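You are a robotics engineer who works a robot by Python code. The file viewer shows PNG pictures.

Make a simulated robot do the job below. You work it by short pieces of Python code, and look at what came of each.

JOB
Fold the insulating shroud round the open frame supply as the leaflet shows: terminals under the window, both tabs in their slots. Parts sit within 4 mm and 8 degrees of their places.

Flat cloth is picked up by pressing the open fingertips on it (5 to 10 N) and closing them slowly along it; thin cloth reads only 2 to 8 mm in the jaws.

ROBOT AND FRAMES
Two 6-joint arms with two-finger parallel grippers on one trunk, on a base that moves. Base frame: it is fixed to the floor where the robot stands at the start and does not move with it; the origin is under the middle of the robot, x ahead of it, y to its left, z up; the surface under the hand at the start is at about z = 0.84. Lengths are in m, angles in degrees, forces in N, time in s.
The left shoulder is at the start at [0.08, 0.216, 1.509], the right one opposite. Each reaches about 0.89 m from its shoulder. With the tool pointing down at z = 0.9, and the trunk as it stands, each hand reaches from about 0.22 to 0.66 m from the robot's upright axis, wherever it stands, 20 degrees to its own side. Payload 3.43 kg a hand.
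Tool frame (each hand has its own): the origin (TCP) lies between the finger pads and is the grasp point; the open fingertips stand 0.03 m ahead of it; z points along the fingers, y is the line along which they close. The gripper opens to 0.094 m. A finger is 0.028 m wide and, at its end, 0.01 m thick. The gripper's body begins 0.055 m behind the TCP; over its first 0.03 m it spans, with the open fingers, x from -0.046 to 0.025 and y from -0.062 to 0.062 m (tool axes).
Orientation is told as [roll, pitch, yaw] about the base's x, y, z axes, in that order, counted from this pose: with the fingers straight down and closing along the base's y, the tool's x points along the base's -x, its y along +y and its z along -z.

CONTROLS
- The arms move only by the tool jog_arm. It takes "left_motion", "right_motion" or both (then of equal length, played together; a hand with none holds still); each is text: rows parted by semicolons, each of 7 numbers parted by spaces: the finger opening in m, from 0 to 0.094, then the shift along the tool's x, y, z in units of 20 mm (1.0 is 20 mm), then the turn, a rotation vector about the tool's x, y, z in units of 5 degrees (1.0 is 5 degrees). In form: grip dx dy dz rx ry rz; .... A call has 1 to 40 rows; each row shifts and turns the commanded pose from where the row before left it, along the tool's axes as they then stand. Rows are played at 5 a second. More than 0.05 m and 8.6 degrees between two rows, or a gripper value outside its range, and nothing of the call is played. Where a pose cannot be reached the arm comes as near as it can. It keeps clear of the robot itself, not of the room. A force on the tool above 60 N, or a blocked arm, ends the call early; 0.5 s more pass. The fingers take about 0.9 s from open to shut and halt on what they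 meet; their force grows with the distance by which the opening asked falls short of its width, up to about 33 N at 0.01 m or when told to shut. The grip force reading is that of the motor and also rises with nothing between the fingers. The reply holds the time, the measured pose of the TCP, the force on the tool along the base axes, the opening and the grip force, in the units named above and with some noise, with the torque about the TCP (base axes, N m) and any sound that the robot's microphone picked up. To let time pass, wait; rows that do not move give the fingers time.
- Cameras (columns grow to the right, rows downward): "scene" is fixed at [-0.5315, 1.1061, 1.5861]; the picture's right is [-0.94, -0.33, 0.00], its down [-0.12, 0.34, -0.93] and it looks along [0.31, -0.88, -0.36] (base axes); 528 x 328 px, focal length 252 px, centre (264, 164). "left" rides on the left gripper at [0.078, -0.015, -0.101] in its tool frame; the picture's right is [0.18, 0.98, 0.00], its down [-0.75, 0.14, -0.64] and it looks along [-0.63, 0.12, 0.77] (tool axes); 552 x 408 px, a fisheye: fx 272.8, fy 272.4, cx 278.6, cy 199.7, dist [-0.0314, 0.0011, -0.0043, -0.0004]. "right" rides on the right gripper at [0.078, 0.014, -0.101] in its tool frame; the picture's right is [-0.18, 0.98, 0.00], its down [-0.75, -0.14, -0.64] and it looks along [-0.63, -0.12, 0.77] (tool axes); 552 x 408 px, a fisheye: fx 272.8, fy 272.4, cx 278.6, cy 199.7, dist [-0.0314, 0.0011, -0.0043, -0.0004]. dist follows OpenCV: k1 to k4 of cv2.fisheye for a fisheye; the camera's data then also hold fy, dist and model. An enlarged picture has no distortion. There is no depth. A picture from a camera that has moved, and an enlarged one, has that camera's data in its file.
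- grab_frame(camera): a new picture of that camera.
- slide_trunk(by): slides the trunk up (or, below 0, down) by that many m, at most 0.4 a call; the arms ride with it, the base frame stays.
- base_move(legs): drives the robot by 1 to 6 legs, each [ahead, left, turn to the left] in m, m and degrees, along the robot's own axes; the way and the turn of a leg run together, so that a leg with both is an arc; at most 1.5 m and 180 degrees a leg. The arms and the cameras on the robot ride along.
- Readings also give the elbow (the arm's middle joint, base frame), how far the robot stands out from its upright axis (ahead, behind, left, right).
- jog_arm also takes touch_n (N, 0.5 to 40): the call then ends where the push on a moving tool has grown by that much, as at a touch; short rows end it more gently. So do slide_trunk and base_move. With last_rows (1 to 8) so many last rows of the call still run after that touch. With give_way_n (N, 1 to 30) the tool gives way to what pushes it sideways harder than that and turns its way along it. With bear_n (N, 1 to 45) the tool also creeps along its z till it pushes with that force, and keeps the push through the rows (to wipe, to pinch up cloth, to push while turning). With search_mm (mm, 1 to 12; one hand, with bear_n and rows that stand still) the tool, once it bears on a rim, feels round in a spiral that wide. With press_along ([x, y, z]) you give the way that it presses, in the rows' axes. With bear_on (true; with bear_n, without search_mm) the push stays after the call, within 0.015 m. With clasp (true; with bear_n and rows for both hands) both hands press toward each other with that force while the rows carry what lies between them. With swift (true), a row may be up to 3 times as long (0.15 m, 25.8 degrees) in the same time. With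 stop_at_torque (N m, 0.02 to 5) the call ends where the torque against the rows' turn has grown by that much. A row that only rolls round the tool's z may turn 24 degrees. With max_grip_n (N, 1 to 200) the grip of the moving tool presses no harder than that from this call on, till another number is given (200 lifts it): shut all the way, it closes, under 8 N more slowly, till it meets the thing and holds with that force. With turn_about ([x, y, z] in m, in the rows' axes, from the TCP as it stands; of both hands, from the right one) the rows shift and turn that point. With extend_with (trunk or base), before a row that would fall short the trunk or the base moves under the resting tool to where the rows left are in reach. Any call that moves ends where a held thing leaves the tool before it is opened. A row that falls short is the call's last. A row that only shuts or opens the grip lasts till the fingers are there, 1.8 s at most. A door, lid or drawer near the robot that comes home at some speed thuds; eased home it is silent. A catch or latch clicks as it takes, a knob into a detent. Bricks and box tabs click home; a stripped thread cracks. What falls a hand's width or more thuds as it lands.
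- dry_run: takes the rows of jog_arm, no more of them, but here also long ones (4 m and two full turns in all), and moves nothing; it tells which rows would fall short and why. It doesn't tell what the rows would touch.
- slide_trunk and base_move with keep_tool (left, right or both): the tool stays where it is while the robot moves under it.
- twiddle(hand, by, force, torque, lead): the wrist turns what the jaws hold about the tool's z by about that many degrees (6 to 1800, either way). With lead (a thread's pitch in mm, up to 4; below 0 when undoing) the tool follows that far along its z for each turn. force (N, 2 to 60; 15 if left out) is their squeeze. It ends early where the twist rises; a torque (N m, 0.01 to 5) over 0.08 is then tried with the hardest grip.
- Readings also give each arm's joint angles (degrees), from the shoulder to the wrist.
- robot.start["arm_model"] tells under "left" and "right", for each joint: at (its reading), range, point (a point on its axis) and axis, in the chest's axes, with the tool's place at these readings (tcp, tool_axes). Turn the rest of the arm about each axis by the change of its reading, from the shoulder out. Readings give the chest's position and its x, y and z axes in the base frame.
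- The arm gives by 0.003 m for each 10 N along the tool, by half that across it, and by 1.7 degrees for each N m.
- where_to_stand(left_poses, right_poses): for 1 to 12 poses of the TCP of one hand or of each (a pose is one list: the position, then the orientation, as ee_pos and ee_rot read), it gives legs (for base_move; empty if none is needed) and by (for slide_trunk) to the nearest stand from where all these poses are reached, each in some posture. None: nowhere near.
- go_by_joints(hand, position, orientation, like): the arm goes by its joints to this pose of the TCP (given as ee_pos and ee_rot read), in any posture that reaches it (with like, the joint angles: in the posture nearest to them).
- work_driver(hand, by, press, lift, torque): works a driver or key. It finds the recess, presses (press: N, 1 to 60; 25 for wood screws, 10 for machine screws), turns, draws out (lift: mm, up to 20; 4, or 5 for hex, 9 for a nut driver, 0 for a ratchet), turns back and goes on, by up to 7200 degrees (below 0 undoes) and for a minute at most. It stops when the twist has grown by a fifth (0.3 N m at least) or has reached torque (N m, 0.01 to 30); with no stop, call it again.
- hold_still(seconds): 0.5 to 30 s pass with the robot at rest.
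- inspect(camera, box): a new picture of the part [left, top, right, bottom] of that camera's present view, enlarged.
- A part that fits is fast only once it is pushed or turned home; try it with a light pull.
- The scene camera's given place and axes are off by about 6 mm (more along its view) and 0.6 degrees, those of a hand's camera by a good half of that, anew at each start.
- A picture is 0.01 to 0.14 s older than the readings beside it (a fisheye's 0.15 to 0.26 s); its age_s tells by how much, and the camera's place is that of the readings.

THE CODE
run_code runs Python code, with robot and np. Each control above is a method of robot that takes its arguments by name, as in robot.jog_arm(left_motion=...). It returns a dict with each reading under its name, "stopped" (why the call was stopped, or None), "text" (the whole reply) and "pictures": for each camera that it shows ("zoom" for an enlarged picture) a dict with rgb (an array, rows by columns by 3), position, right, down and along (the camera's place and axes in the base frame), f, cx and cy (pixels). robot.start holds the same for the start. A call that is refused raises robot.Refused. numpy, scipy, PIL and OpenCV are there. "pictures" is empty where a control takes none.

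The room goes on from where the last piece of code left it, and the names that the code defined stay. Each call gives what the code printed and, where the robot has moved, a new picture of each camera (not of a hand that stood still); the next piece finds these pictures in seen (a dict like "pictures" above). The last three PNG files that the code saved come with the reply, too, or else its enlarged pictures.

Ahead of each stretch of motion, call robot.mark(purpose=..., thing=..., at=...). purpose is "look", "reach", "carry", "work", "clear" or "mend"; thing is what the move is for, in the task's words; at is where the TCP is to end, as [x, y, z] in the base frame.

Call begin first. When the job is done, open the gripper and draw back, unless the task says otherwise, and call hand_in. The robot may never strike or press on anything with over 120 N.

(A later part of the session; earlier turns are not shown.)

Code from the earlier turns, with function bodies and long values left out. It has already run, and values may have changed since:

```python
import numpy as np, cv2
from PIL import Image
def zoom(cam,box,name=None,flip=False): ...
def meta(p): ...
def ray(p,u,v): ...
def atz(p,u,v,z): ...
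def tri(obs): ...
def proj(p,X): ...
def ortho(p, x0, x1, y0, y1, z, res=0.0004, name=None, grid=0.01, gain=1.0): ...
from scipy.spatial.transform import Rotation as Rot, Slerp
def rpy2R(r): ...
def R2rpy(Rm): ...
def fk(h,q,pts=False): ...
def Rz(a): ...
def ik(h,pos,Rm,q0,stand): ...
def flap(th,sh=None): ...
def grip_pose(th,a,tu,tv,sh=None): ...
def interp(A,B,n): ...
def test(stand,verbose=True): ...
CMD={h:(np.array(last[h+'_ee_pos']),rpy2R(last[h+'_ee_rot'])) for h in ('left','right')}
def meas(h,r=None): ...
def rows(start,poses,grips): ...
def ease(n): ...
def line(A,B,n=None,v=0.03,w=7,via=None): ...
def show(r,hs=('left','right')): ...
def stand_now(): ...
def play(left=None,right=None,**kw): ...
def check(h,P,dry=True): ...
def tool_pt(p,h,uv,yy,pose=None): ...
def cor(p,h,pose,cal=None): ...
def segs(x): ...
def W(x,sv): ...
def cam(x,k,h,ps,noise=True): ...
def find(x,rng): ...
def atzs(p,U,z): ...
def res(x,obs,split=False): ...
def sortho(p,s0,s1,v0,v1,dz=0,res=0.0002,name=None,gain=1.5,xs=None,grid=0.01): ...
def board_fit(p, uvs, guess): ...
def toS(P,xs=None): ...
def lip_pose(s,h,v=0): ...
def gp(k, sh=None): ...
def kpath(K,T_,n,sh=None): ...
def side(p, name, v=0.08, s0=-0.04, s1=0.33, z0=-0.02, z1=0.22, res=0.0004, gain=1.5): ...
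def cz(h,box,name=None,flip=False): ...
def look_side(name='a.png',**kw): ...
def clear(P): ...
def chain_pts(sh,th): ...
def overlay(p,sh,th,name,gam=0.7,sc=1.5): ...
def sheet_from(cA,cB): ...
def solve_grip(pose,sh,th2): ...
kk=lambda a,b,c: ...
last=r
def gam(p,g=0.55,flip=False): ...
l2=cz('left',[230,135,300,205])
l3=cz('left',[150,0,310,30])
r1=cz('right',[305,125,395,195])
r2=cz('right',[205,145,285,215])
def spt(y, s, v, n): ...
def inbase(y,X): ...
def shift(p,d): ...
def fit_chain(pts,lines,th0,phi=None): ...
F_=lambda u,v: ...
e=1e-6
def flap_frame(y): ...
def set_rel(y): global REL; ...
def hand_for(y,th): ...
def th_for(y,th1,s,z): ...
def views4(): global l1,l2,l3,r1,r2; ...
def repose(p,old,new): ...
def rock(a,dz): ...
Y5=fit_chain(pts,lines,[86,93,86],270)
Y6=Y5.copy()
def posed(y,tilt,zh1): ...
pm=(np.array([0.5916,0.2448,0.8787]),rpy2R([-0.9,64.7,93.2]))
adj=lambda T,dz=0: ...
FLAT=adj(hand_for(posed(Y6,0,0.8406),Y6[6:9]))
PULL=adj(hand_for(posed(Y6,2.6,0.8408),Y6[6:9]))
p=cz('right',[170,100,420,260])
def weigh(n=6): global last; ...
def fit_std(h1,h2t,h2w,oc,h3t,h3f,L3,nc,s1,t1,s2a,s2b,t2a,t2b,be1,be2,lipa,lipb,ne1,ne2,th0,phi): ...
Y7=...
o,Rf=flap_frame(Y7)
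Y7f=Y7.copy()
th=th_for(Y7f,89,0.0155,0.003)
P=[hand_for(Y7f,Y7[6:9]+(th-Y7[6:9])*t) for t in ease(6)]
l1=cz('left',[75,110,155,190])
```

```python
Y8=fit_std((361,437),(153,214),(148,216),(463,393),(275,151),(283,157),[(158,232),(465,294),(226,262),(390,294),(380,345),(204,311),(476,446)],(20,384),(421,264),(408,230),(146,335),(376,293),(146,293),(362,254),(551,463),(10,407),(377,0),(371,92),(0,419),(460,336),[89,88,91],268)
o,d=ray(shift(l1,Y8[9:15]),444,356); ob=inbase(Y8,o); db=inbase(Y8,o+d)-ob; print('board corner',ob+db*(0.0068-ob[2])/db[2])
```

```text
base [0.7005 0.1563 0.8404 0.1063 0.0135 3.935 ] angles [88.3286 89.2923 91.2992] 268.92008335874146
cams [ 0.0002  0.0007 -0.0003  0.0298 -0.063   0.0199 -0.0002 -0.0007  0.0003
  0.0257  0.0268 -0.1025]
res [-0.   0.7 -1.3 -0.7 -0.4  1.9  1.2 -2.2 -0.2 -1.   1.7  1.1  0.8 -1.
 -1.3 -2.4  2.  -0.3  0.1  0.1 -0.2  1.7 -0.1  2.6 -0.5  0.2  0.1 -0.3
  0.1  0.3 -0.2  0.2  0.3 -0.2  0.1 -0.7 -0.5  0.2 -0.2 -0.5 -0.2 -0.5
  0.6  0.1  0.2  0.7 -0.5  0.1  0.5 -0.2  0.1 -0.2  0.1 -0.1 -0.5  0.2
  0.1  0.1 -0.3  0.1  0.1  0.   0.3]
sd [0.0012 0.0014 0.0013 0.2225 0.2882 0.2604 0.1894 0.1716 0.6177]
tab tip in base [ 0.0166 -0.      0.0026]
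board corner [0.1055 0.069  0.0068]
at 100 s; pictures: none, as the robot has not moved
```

```python
set_rel(Y8)
P=[hand_for(Y8,th_for(Y8,t1,s,z)) for t1,s,z in [(89.0,0.0158,0.0018),(89.6,0.0154,0.0006),(89.8,0.0154,-0.001)]]
SEAT=P[-1]
P+=[(SEAT[0]+[0,0,-d],SEAT[1]) for d in (0.0015,0.003,0.004)]
robot.mark(purpose='work',thing='tabs',at=SEAT[0].tolist())
r=play(left=P+[P[-1]]*3,gl=0.0,touch_n=16)
views4()
l1=cz('left',[75,110,155,190]); Image.fromarray(np.hstack([gam(l1),gam(l2)])).save('a.png')
```

```text
t 101.5 stopped None
left [0.594, 0.2448, 0.8745] [-0.4, 64.8, 93.4] F [-0.6, 2.5, 6.2] M [-0.01, -0.08, -0.02] w 0.0007 32.6 q [-54.1, 10.9, 0.0, 76.9, -62.2, -60.6, -102.6]
left_mean force [-0.88, 1.66, 5.77]
right_mean force [-0.04, 0.02, 0.22]
left joints allow a turn about the tool's z of [70.0, -270.0]
heard click, click
left meas-cmd mm [-0.   0.4  4.2] deg [-0.02 -0.03 -0.22]
right meas-cmd mm [-0.2  1.4 -3.1] deg [0.16 0.21 0.2 ]
at 102 s; pictures: scene, left, b.png, c.png, a.png
```

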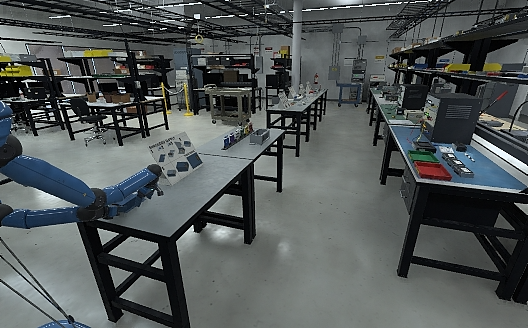

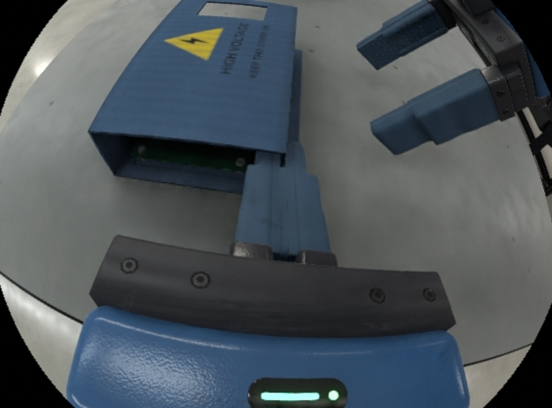

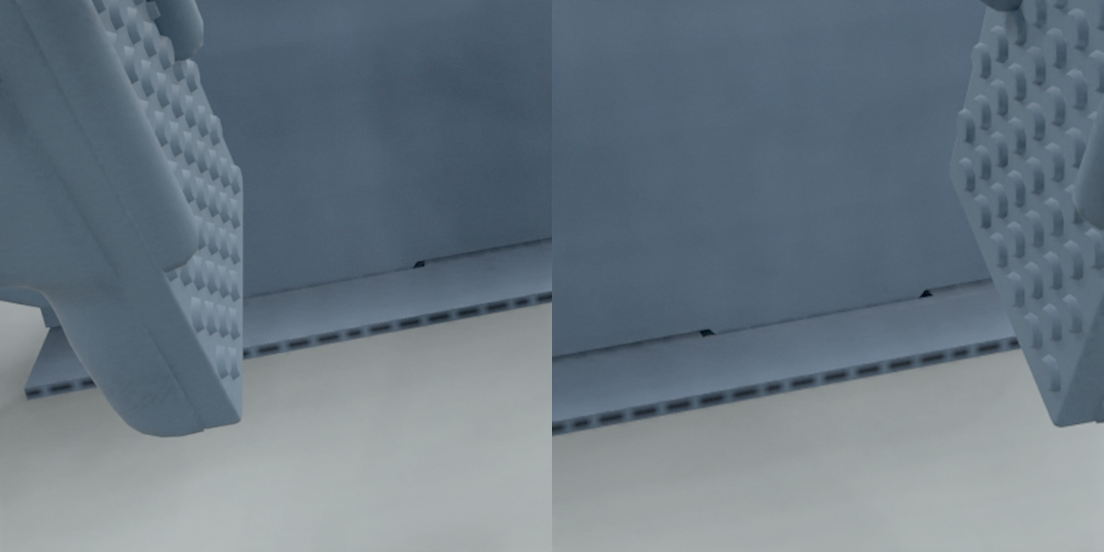

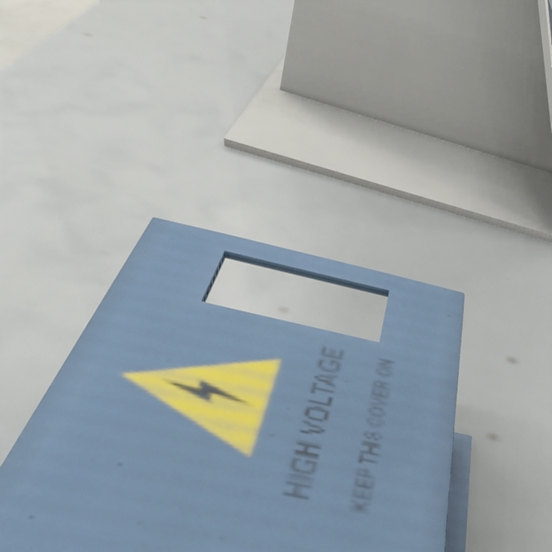

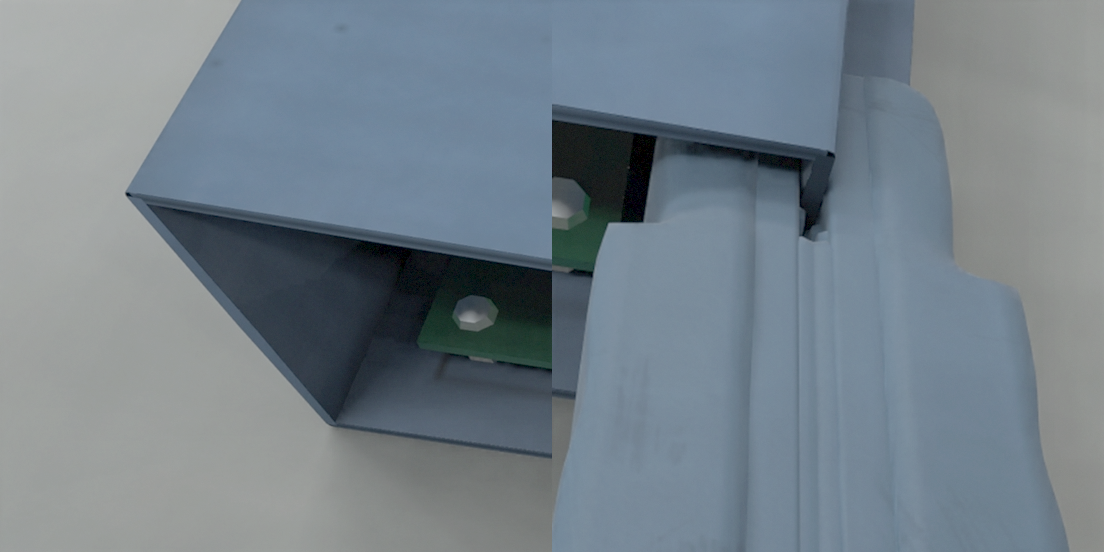

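```python
T=(CMD['left'][0]+[-0.0005,0.0005,0.0031],CMD['left'][1])
OUT=T[0]+Rz(3.9)@np.array([0,0.06,0.04])
robot.mark(purpose='clear',thing='insulating shroud',at=OUT.tolist())
r=play(left=interp(CMD['left'],T,2),gl=0.0)
r=play(left=[T]*3,gl=0.0045)
views4()
l1=cz('left',[75,110,155,190]); Image.fromarray(np.hstack([gam(l1),gam(l2)])).save('a.png')
```

```text
t 102.2 stopped None
left [0.5944, 0.245, 0.8746] [-0.4, 64.9, 93.4] F [-0.7, 0.8, 1.5] M [-0.02, -0.07, 0.02] w 0.0007 33.4 q [-54.2, 10.8, 0.0, 77.2, -62.2, -60.8, -102.7]
left joints allow a turn about the tool's z of [70.0, -270.0]
left meas-cmd mm [0.9 0.1 1.2] deg [-0.12 -0.04 -0.22]
right meas-cmd mm [ 1.   0.6 -2.7] deg [0.25 0.21 0.25]
t 102.9 stopped None
left [0.5943, 0.2448, 0.8742] [-0.4, 64.9, 93.4] F [0.1, -0.5, 0.0] M [0.02, 0.0, -0.01] w 0.0035 0.1 q [-54.2, 10.8, 0.0, 77.1, -62.2, -60.7, -102.7]
left_mean force [-0.42, -0.12, 0.26]
right_mean force [-0.2, 0.07, 0.1]
left joints allow a turn about the tool's z of [70.0, -270.0]
left meas-cmd mm [ 0.8 -0.1  0.8] deg [-0.12 -0.04 -0.22]
right meas-cmd mm [ 0.9  0.7 -2.5] deg [0.25 0.21 0.25]
at 103 s; pictures: scene, b.png, c.png, a.png
```

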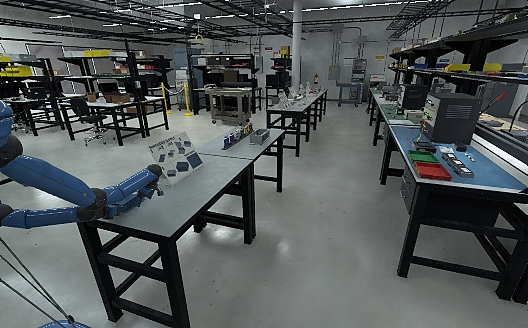

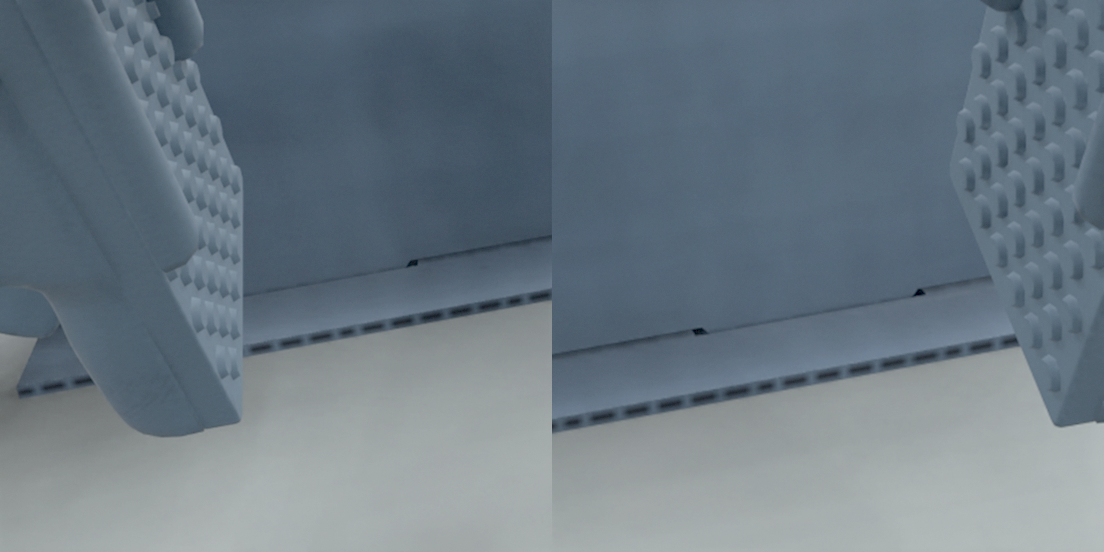

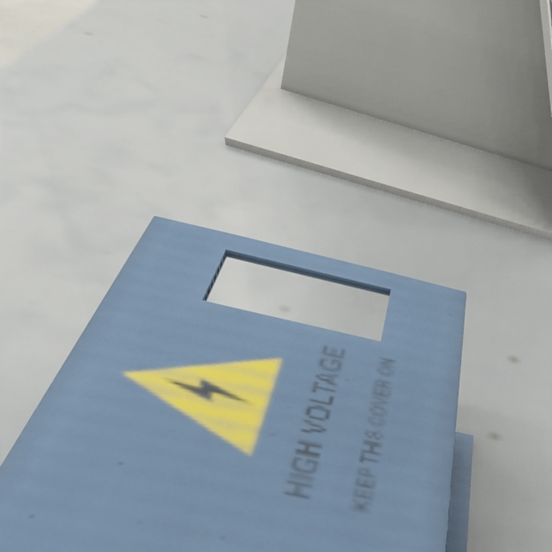

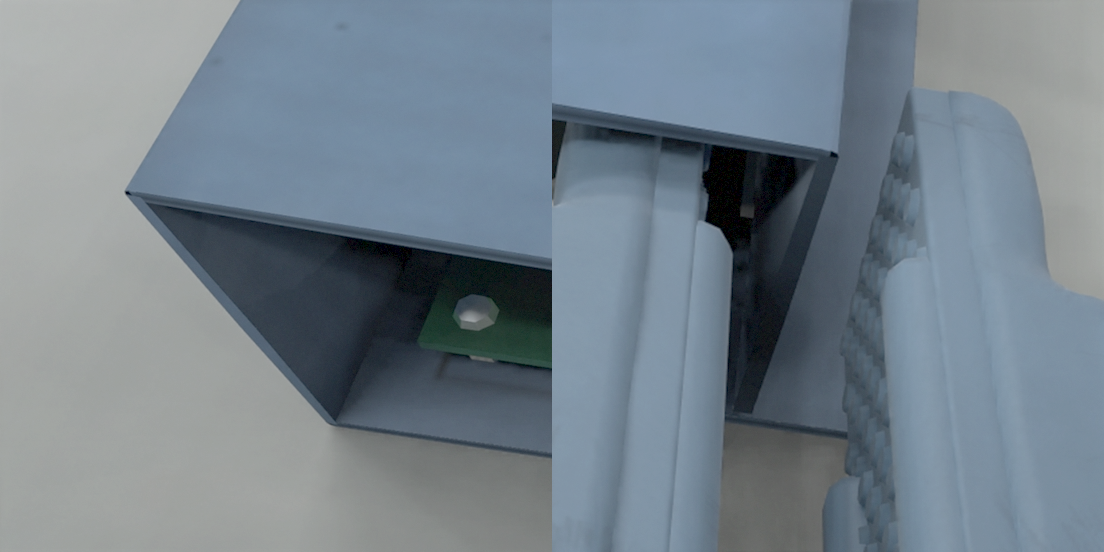

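```python
C0=CMD['left']; ev=Rz(3.9)[:,1]
A1=(C0[0]+0.03*ev+[0,0,0.008],C0[1]); A2=(C0[0]+0.07*ev+[0.03,0,0.07],C0[1])
P=[C0]*2+[(C0[0]+(A1[0]-C0[0])*t,C0[1]) for t in (0.1,0.35,0.67,1.0)]
P+=[(A1[0]+(A2[0]-A1[0])*t,C0[1]) for t in (0.12,0.3,0.52,0.74,0.92,1.0)]
gl=[0.013]*7+[0.025,0.045,0.07,0.094,0.094]
RB=(CMD['right'][0]+[-0.03,-0.02,0.07],CMD['right'][1]); PR=line(CMD['right'],RB,n=12)
if check('left',P) and check('right',PR):
    robot.mark(purpose='clear',thing='insulating shroud',at=A2[0].tolist())
    r=play(left=P,right=PR,gl=gl,gr=np.linspace(0.08,0.094,12))
    r=robot.hold_still(seconds=2.0); last=r; show(r)
lA=cz('left',[130,5,380,150]); Image.fromarray(gam(lA,0.6)).save('a.png')
rA=cz('right',[210,60,390,200]); Image.fromarray(gam(rA,0.6,True)).save('b.png')
zoom('scene',[85,120,215,215],'c.png');
```

```text
left 12 min [ -61.    1.   77.  -62.  -74. -113.] max [ -54.   11.  101.  -59.  -61. -102.] end [ -61.    1.  101.  -59.  -74. -113.] err 0.2 step 4.4
left hand would fall short: row 6, 7, 8, 9, 10, 11, 12 (row 6: the arm would meet the robot's body; short by 0.009 m and 0.0 degrees; no clear posture reaches the last pose from here; it does with the base -0.1 m ahead and 0.0 to the left; it does with the tool turned by [-11.0, 4.0, -10.0] degrees about the base axes; with extend_with the robot looks for a place from which the rows are in reach)
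at 103 s; pictures: scene, a.png, b.png, c.png
```

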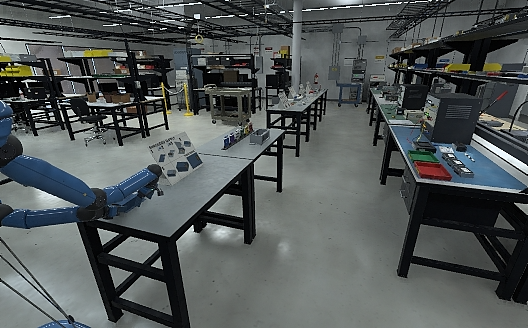

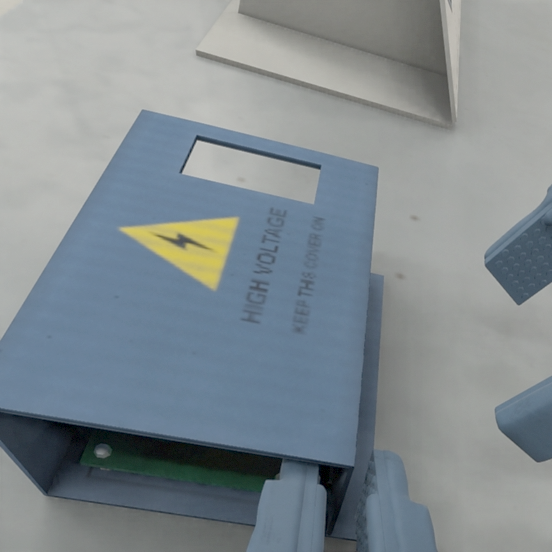

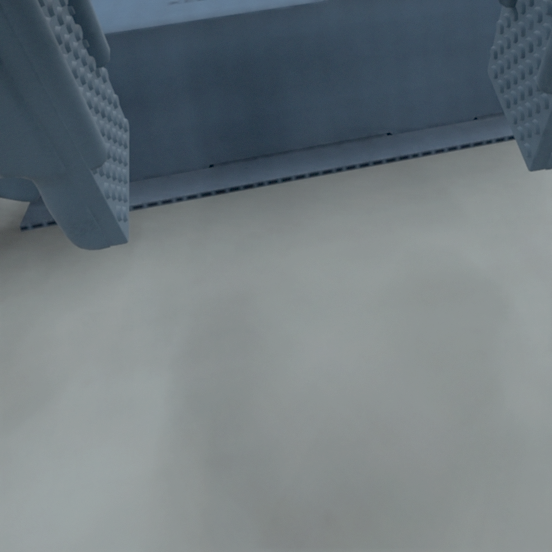

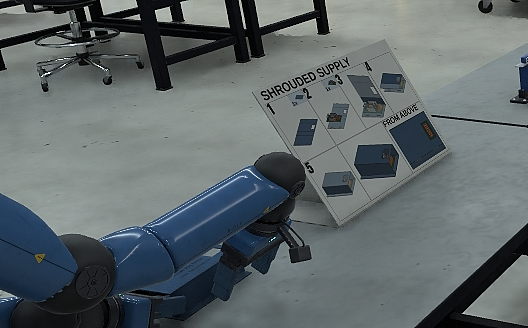

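```python
tip0=C0[0]+0.03*C0[1][:,2]
def outp(dv,dz,dx,rx,rz):
    Rm=Rz(rz)@Rot.from_rotvec(np.radians(rx)*Rz(3.9)[:,0]).as_matrix()@C0[1]; return (tip0+dv*ev+[dx,0,dz]-0.03*Rm[:,2],Rm)
P=[C0]*2+[outp(*k) for k in [(0.003,0.001,0,0,0),(0.009,0.002,0,-1,-1),(0.017,0.003,0,-3,-3),(0.026,0.005,0,-6,-6),(0.035,0.012,0.002,-10,-10),(0.043,0.026,0.008,-15,-14),(0.05,0.045,0.017,-20,-17),(0.055,0.064,0.027,-24,-20),(0.058,0.078,0.035,-27,-21),(0.06,0.084,0.038,-28,-22)]]
for p_,R_ in P:
    c=np.array([inbase(Y8,p_+R_@np.array([a,-0.012,b])) for a,b in [(.014,.03),(.014,.005),(-.014,.03)]]); print(c[:,1:].round(3).tolist())
if check('left',P) and check('right',PR):
    robot.mark(purpose='clear',thing='insulating shroud',at=P[-1][0].tolist())
    r=play(left=P,right=PR,gl=gl,gr=np.linspace(0.08,0.094,12))
    r=robot.hold_still(seconds=2.0); last=r; show(r)
lA=cz('left',[170,20,420,200]); Image.fromarray(gam(lA,0.6)).save('a.png')
rA=cz('right',[220,60,400,200]); Image.fromarray(gam(rA,0.6,True)).save('b.png')
zoom('scene',[85,165,155,215],'c.png');
```

```text
[[0.063, 0.032], [0.085, 0.042], [0.075, 0.006]]
[[0.063, 0.032], [0.085, 0.042], [0.075, 0.006]]
[[0.066, 0.033], [0.088, 0.043], [0.078, 0.007]]
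[[0.072, 0.034], [0.095, 0.044], [0.083, 0.008]]
[[0.08, 0.035], [0.103, 0.045], [0.09, 0.009]]
[[0.089, 0.037], [0.112, 0.046], [0.098, 0.011]]
[[0.098, 0.045], [0.122, 0.051], [0.105, 0.018]]
[[0.106, 0.059], [0.13, 0.063], [0.111, 0.031]]
[[0.113, 0.078], [0.137, 0.08], [0.115, 0.05]]
[[0.118, 0.097], [0.141, 0.098], [0.118, 0.069]]
[[0.121, 0.111], [0.144, 0.11], [0.12, 0.083]]
[[0.122, 0.117], [0.146, 0.116], [0.121, 0.089]]
left 12 min [ -57.  -11.   77. -102.  -61. -103.] max [-52.  11.  96. -62. -35. -78.] end [ -52.  -11.   96. -102.  -35.  -78.] err 0.1 step 7.2
left hand would fall short: row 7 (row 7: the arm would meet the robot's body; short by 0.008 m and 4.0 degrees; another posture of the arm reaches the last pose; with extend_with the robot looks for a place from which the rows are in reach)
at 103 s; pictures: scene, a.png, b.png, c.png
```

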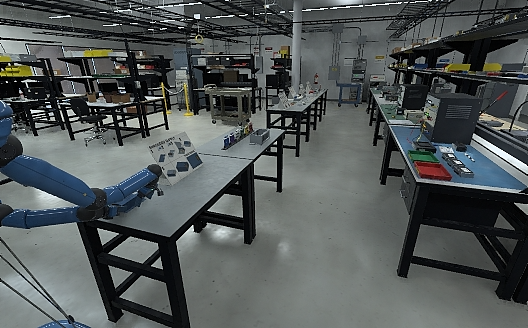

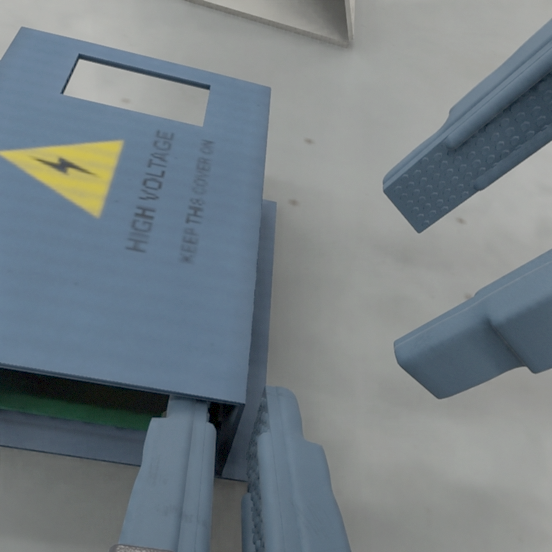

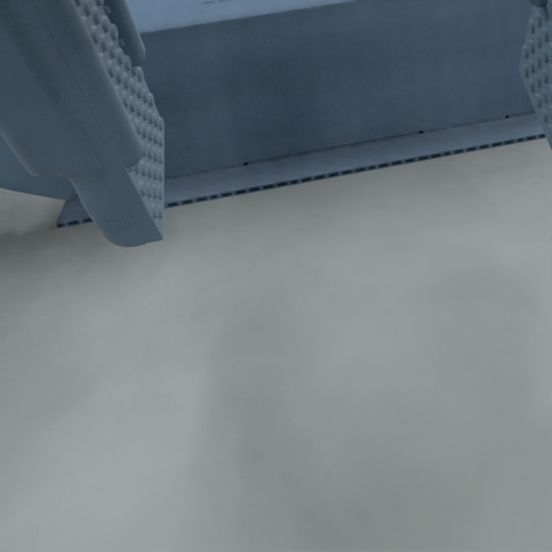

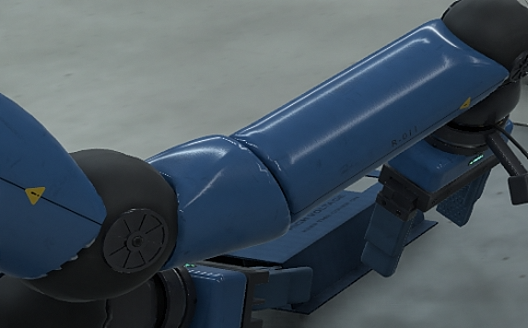

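```python
P=[C0]*2+[outp(*k) for k in [(0.003,0.001,0,0,0),(0.009,0.002,0,-1,-1),(0.017,0.003,0,-3,-3),(0.025,0.005,0.002,-6,-7),(0.032,0.012,0.010,-10,-12),(0.039,0.026,0.020,-15,-16),(0.046,0.045,0.030,-20,-19),(0.052,0.064,0.039,-24,-21),(0.057,0.078,0.045,-27,-22),(0.06,0.084,0.048,-28,-22)]]
if check('left',P) and check('right',PR):
    t=robot.dry_run(left_motion=rows(CMD['left'],P,gl),right_motion=rows(CMD['right'],PR,0.094))['text']; print(t)
    if t.startswith('every row'):
        robot.mark(purpose='clear',thing='insulating shroud',at=P[-1][0].tolist())
        r=play(left=P,right=PR,gl=gl,gr=np.linspace(0.08,0.094,12))
        r=robot.hold_still(seconds=2.0); last=r; show(r)
lA=cz('left',[170,10,420,170]); Image.fromarray(gam(lA,0.6)).save('a.png')
rA=cz('right',[220,60,400,200]); Image.fromarray(gam(rA,0.6,True)).save('b.png')
zoom('scene',[85,165,155,215],'c.png');
```

```text
left 12 min [ -56.  -12.   77. -103.  -61. -103.] max [-50.  11.  97. -62. -34. -77.] end [ -51.  -12.   97. -103.  -34.  -77.] err 0.1 step 8.1
every row is in reach
right 12 min [   7.   32.   66.   30. -110.  -95.] max [  10.   37.   69.   32. -102.  -93.] end [  10.   37.   69.   32. -110.  -93.] err 0.1 step 1.1
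every row is in reach
every row is in reach
t 105.8 stopped None
left [0.6486, 0.3068, 0.9448] [-175.0, 87.5, -102.8] F [0.0, 0.0, 0.3] M [0.02, 0.02, -0.01] w 0.094 0.1 q [-50.5, -12.2, 0.0, 97.9, -101.4, -33.7, -78.3]
right [0.4928, 0.1252, 0.9681] [0.2, -30.0, 2.3] F [0.6, 0.1, -0.3] M [0.0, -0.04, 0.05] w 0.0917 0.1 q [10.0, 37.7, 0.0, 68.2, 31.3, -110.2, -92.8]
left joints allow a turn about the tool's z of [90.0, -250.0]
right joints allow a turn about the tool's z of [260.0, -80.0]
left meas-cmd mm [0.  0.6 1.6] deg [ 0.23 -0.21  0.16]
right meas-cmd mm [ 0.7  0.5 -3.3] deg [0.25 0.21 0.15]
t 107.8 stopped None
left [0.6483, 0.3068, 0.9446] [-174.5, 87.4, -102.4] F [0.2, 0.1, -0.3] M [0.02, 0.01, -0.01] w 0.094 0.0 q [-50.6, -12.2, 0.0, 97.8, -101.5, -33.8, -78.2]
right [0.493, 0.1252, 0.968] [0.2, -30.0, 2.3] F [0.1, 0.5, -0.5] M [0.03, 0.0, 0.0] w 0.0917 0.1 q [10.0, 37.7, 0.0, 68.2, 31.3, -110.2, -92.8]
left_mean force [-0.11, -0.15, -0.11]
right_mean force [-0.06, 0.12, 0.16]
at 108 s; pictures: scene, right, left, a.png, b.png, c.png
```

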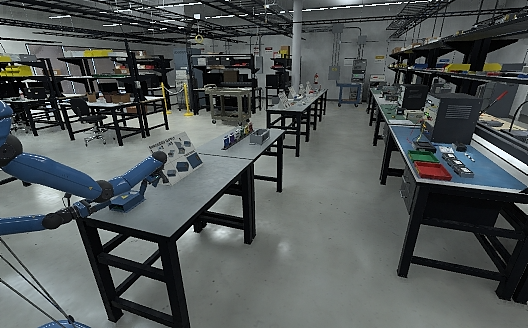

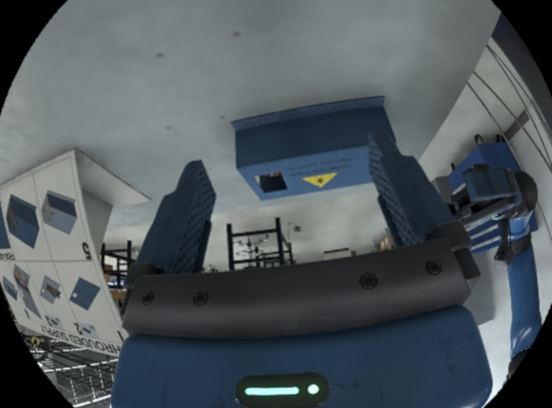

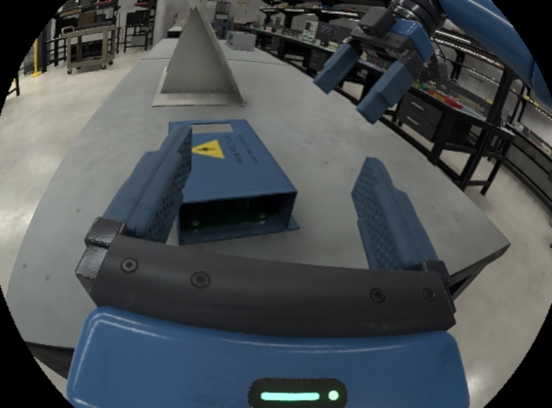

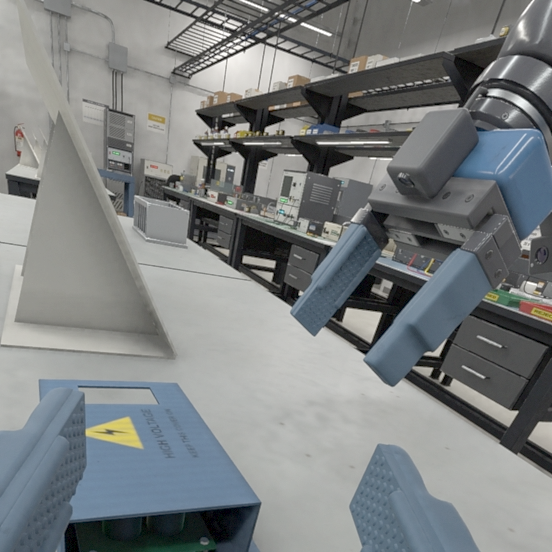

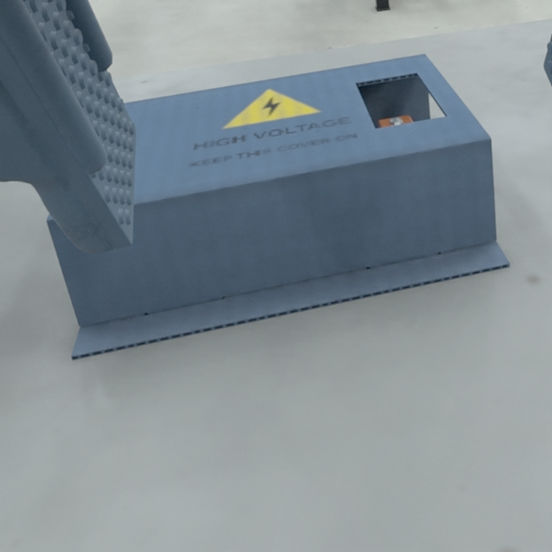

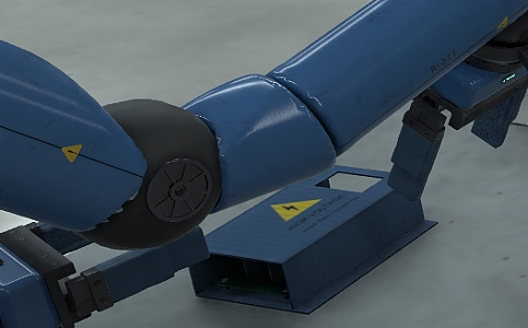

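```python
a0=cz('right',[235,100,295,150])
r=robot.hold_still(seconds=6.0); last=r; print(r.get('heard'))
a1=cz('right',[235,100,295,150]); a2=cz('right',[325,85,385,135])
Image.fromarray(np.hstack([gam(a0,.55,True),gam(a1,.55,True)])).save('b.png'); Image.fromarray(gam(a2,.55,True)).save('c.png')
lA=cz('left',[170,175,310,255]); Image.fromarray(gam(lA,0.45)).resize((1104,1104),Image.BICUBIC).save('a.png')
```

```text
None
at 114 s; pictures: scene, b.png, c.png, a.png
```

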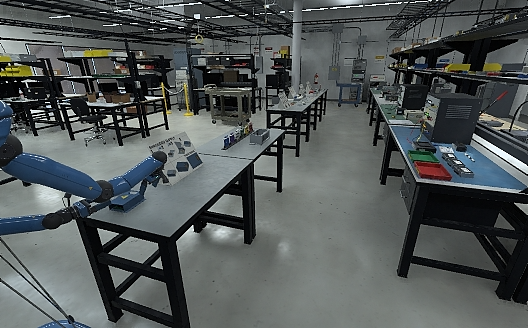

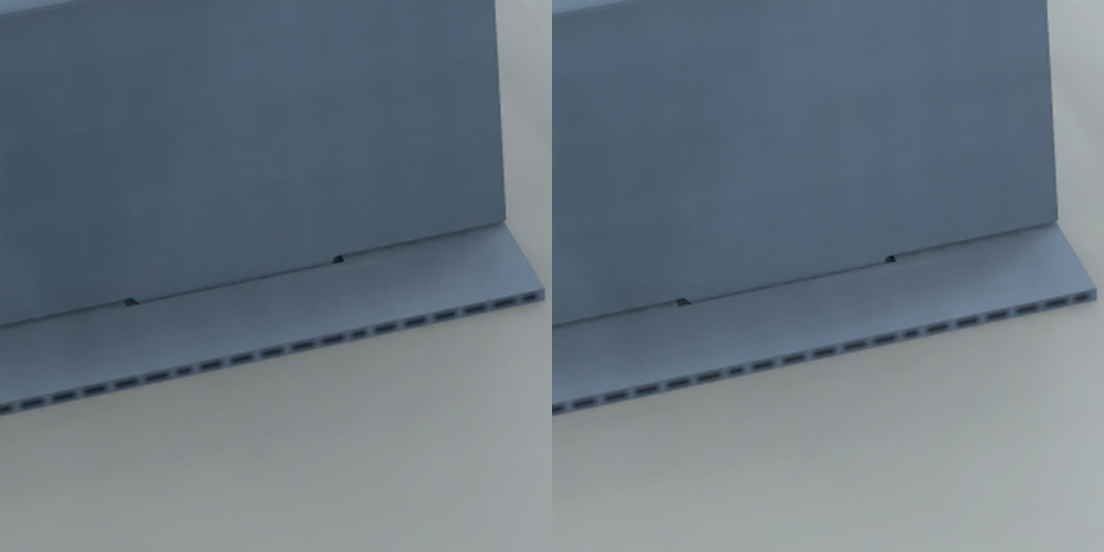

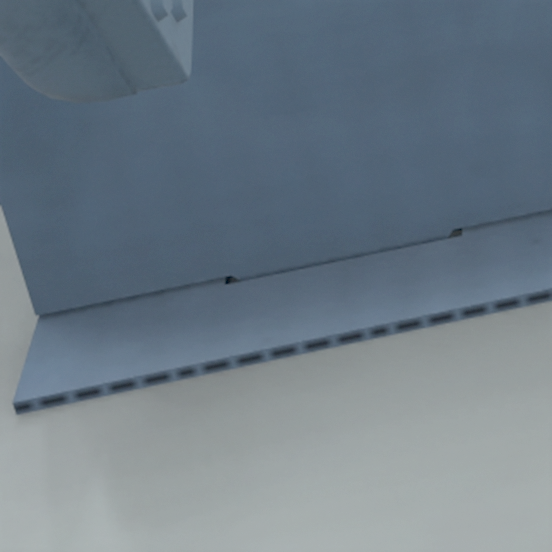

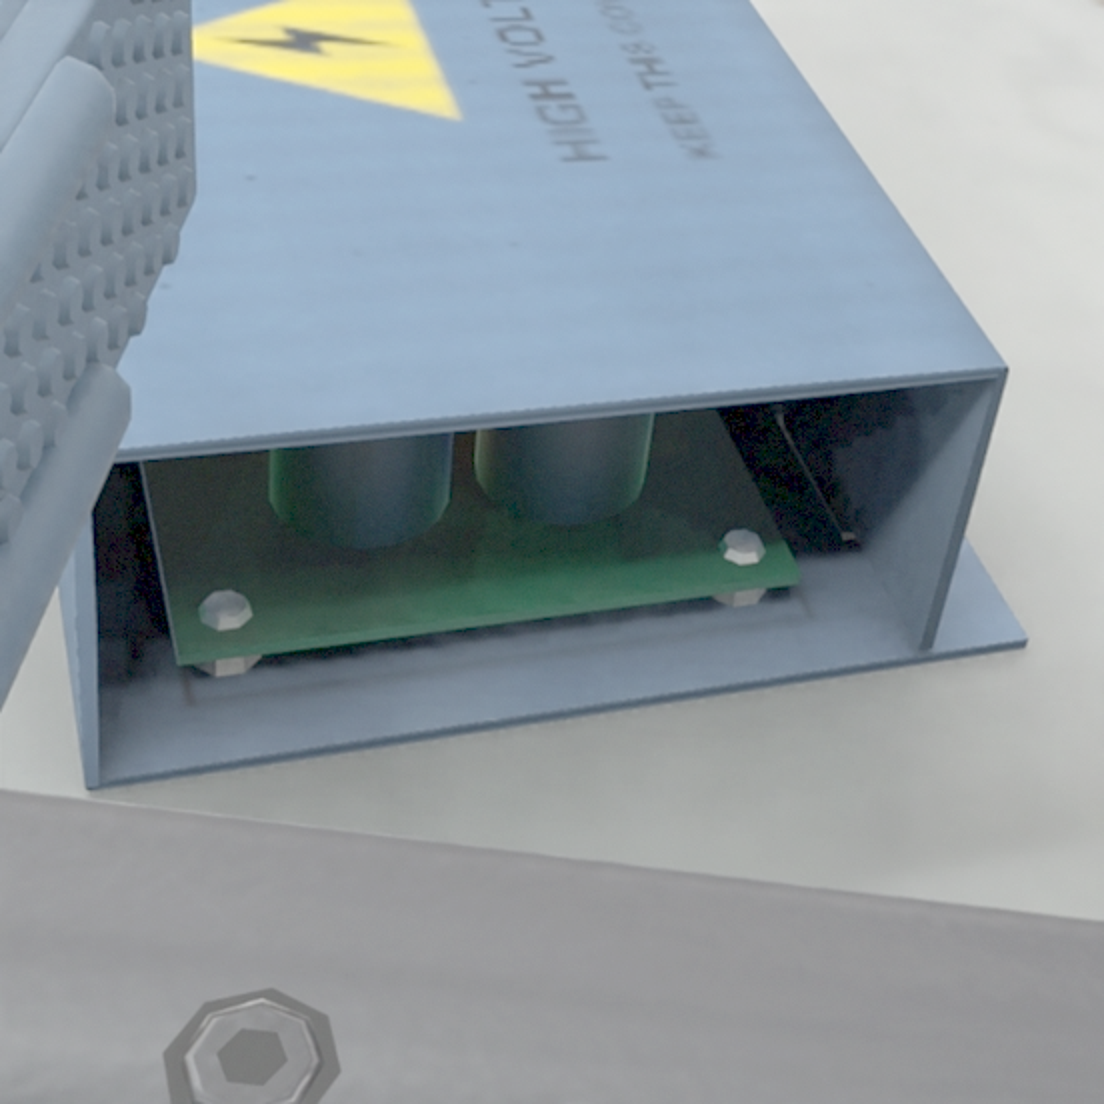

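```python
def onb(u,v,z):
    o,d=ray(lA,u/2,v/2); ob=inbase(Y8,o); db=inbase(Y8,o+d)-ob; return ob+db*(z-ob[2])/db[2]
o1,o2=onb(191,703,0),onb(812,617,0); b1,b2=onb(177,655,0.0068),onb(799,572,0.0068)
print(o1,o2,b1,b2,'offset mm',((b1+b2-o1-o2)/2*1000)[:2],'turn',np.degrees(np.arctan2(*(b1-b2)[[1,0]])-np.arctan2(*(o1-o2)[[1,0]])))
```

```text
[0.103  0.0711 0.    ] [0.0256 0.0712 0.    ] [0.1042 0.07   0.0068] [0.028  0.0695 0.0068] offset mm [ 1.8376 -1.4084] turn 0.3757313614821194
at 114 s; pictures: none, as the robot has not moved
```

Request:
hand_in()

```text
Handed in.
```

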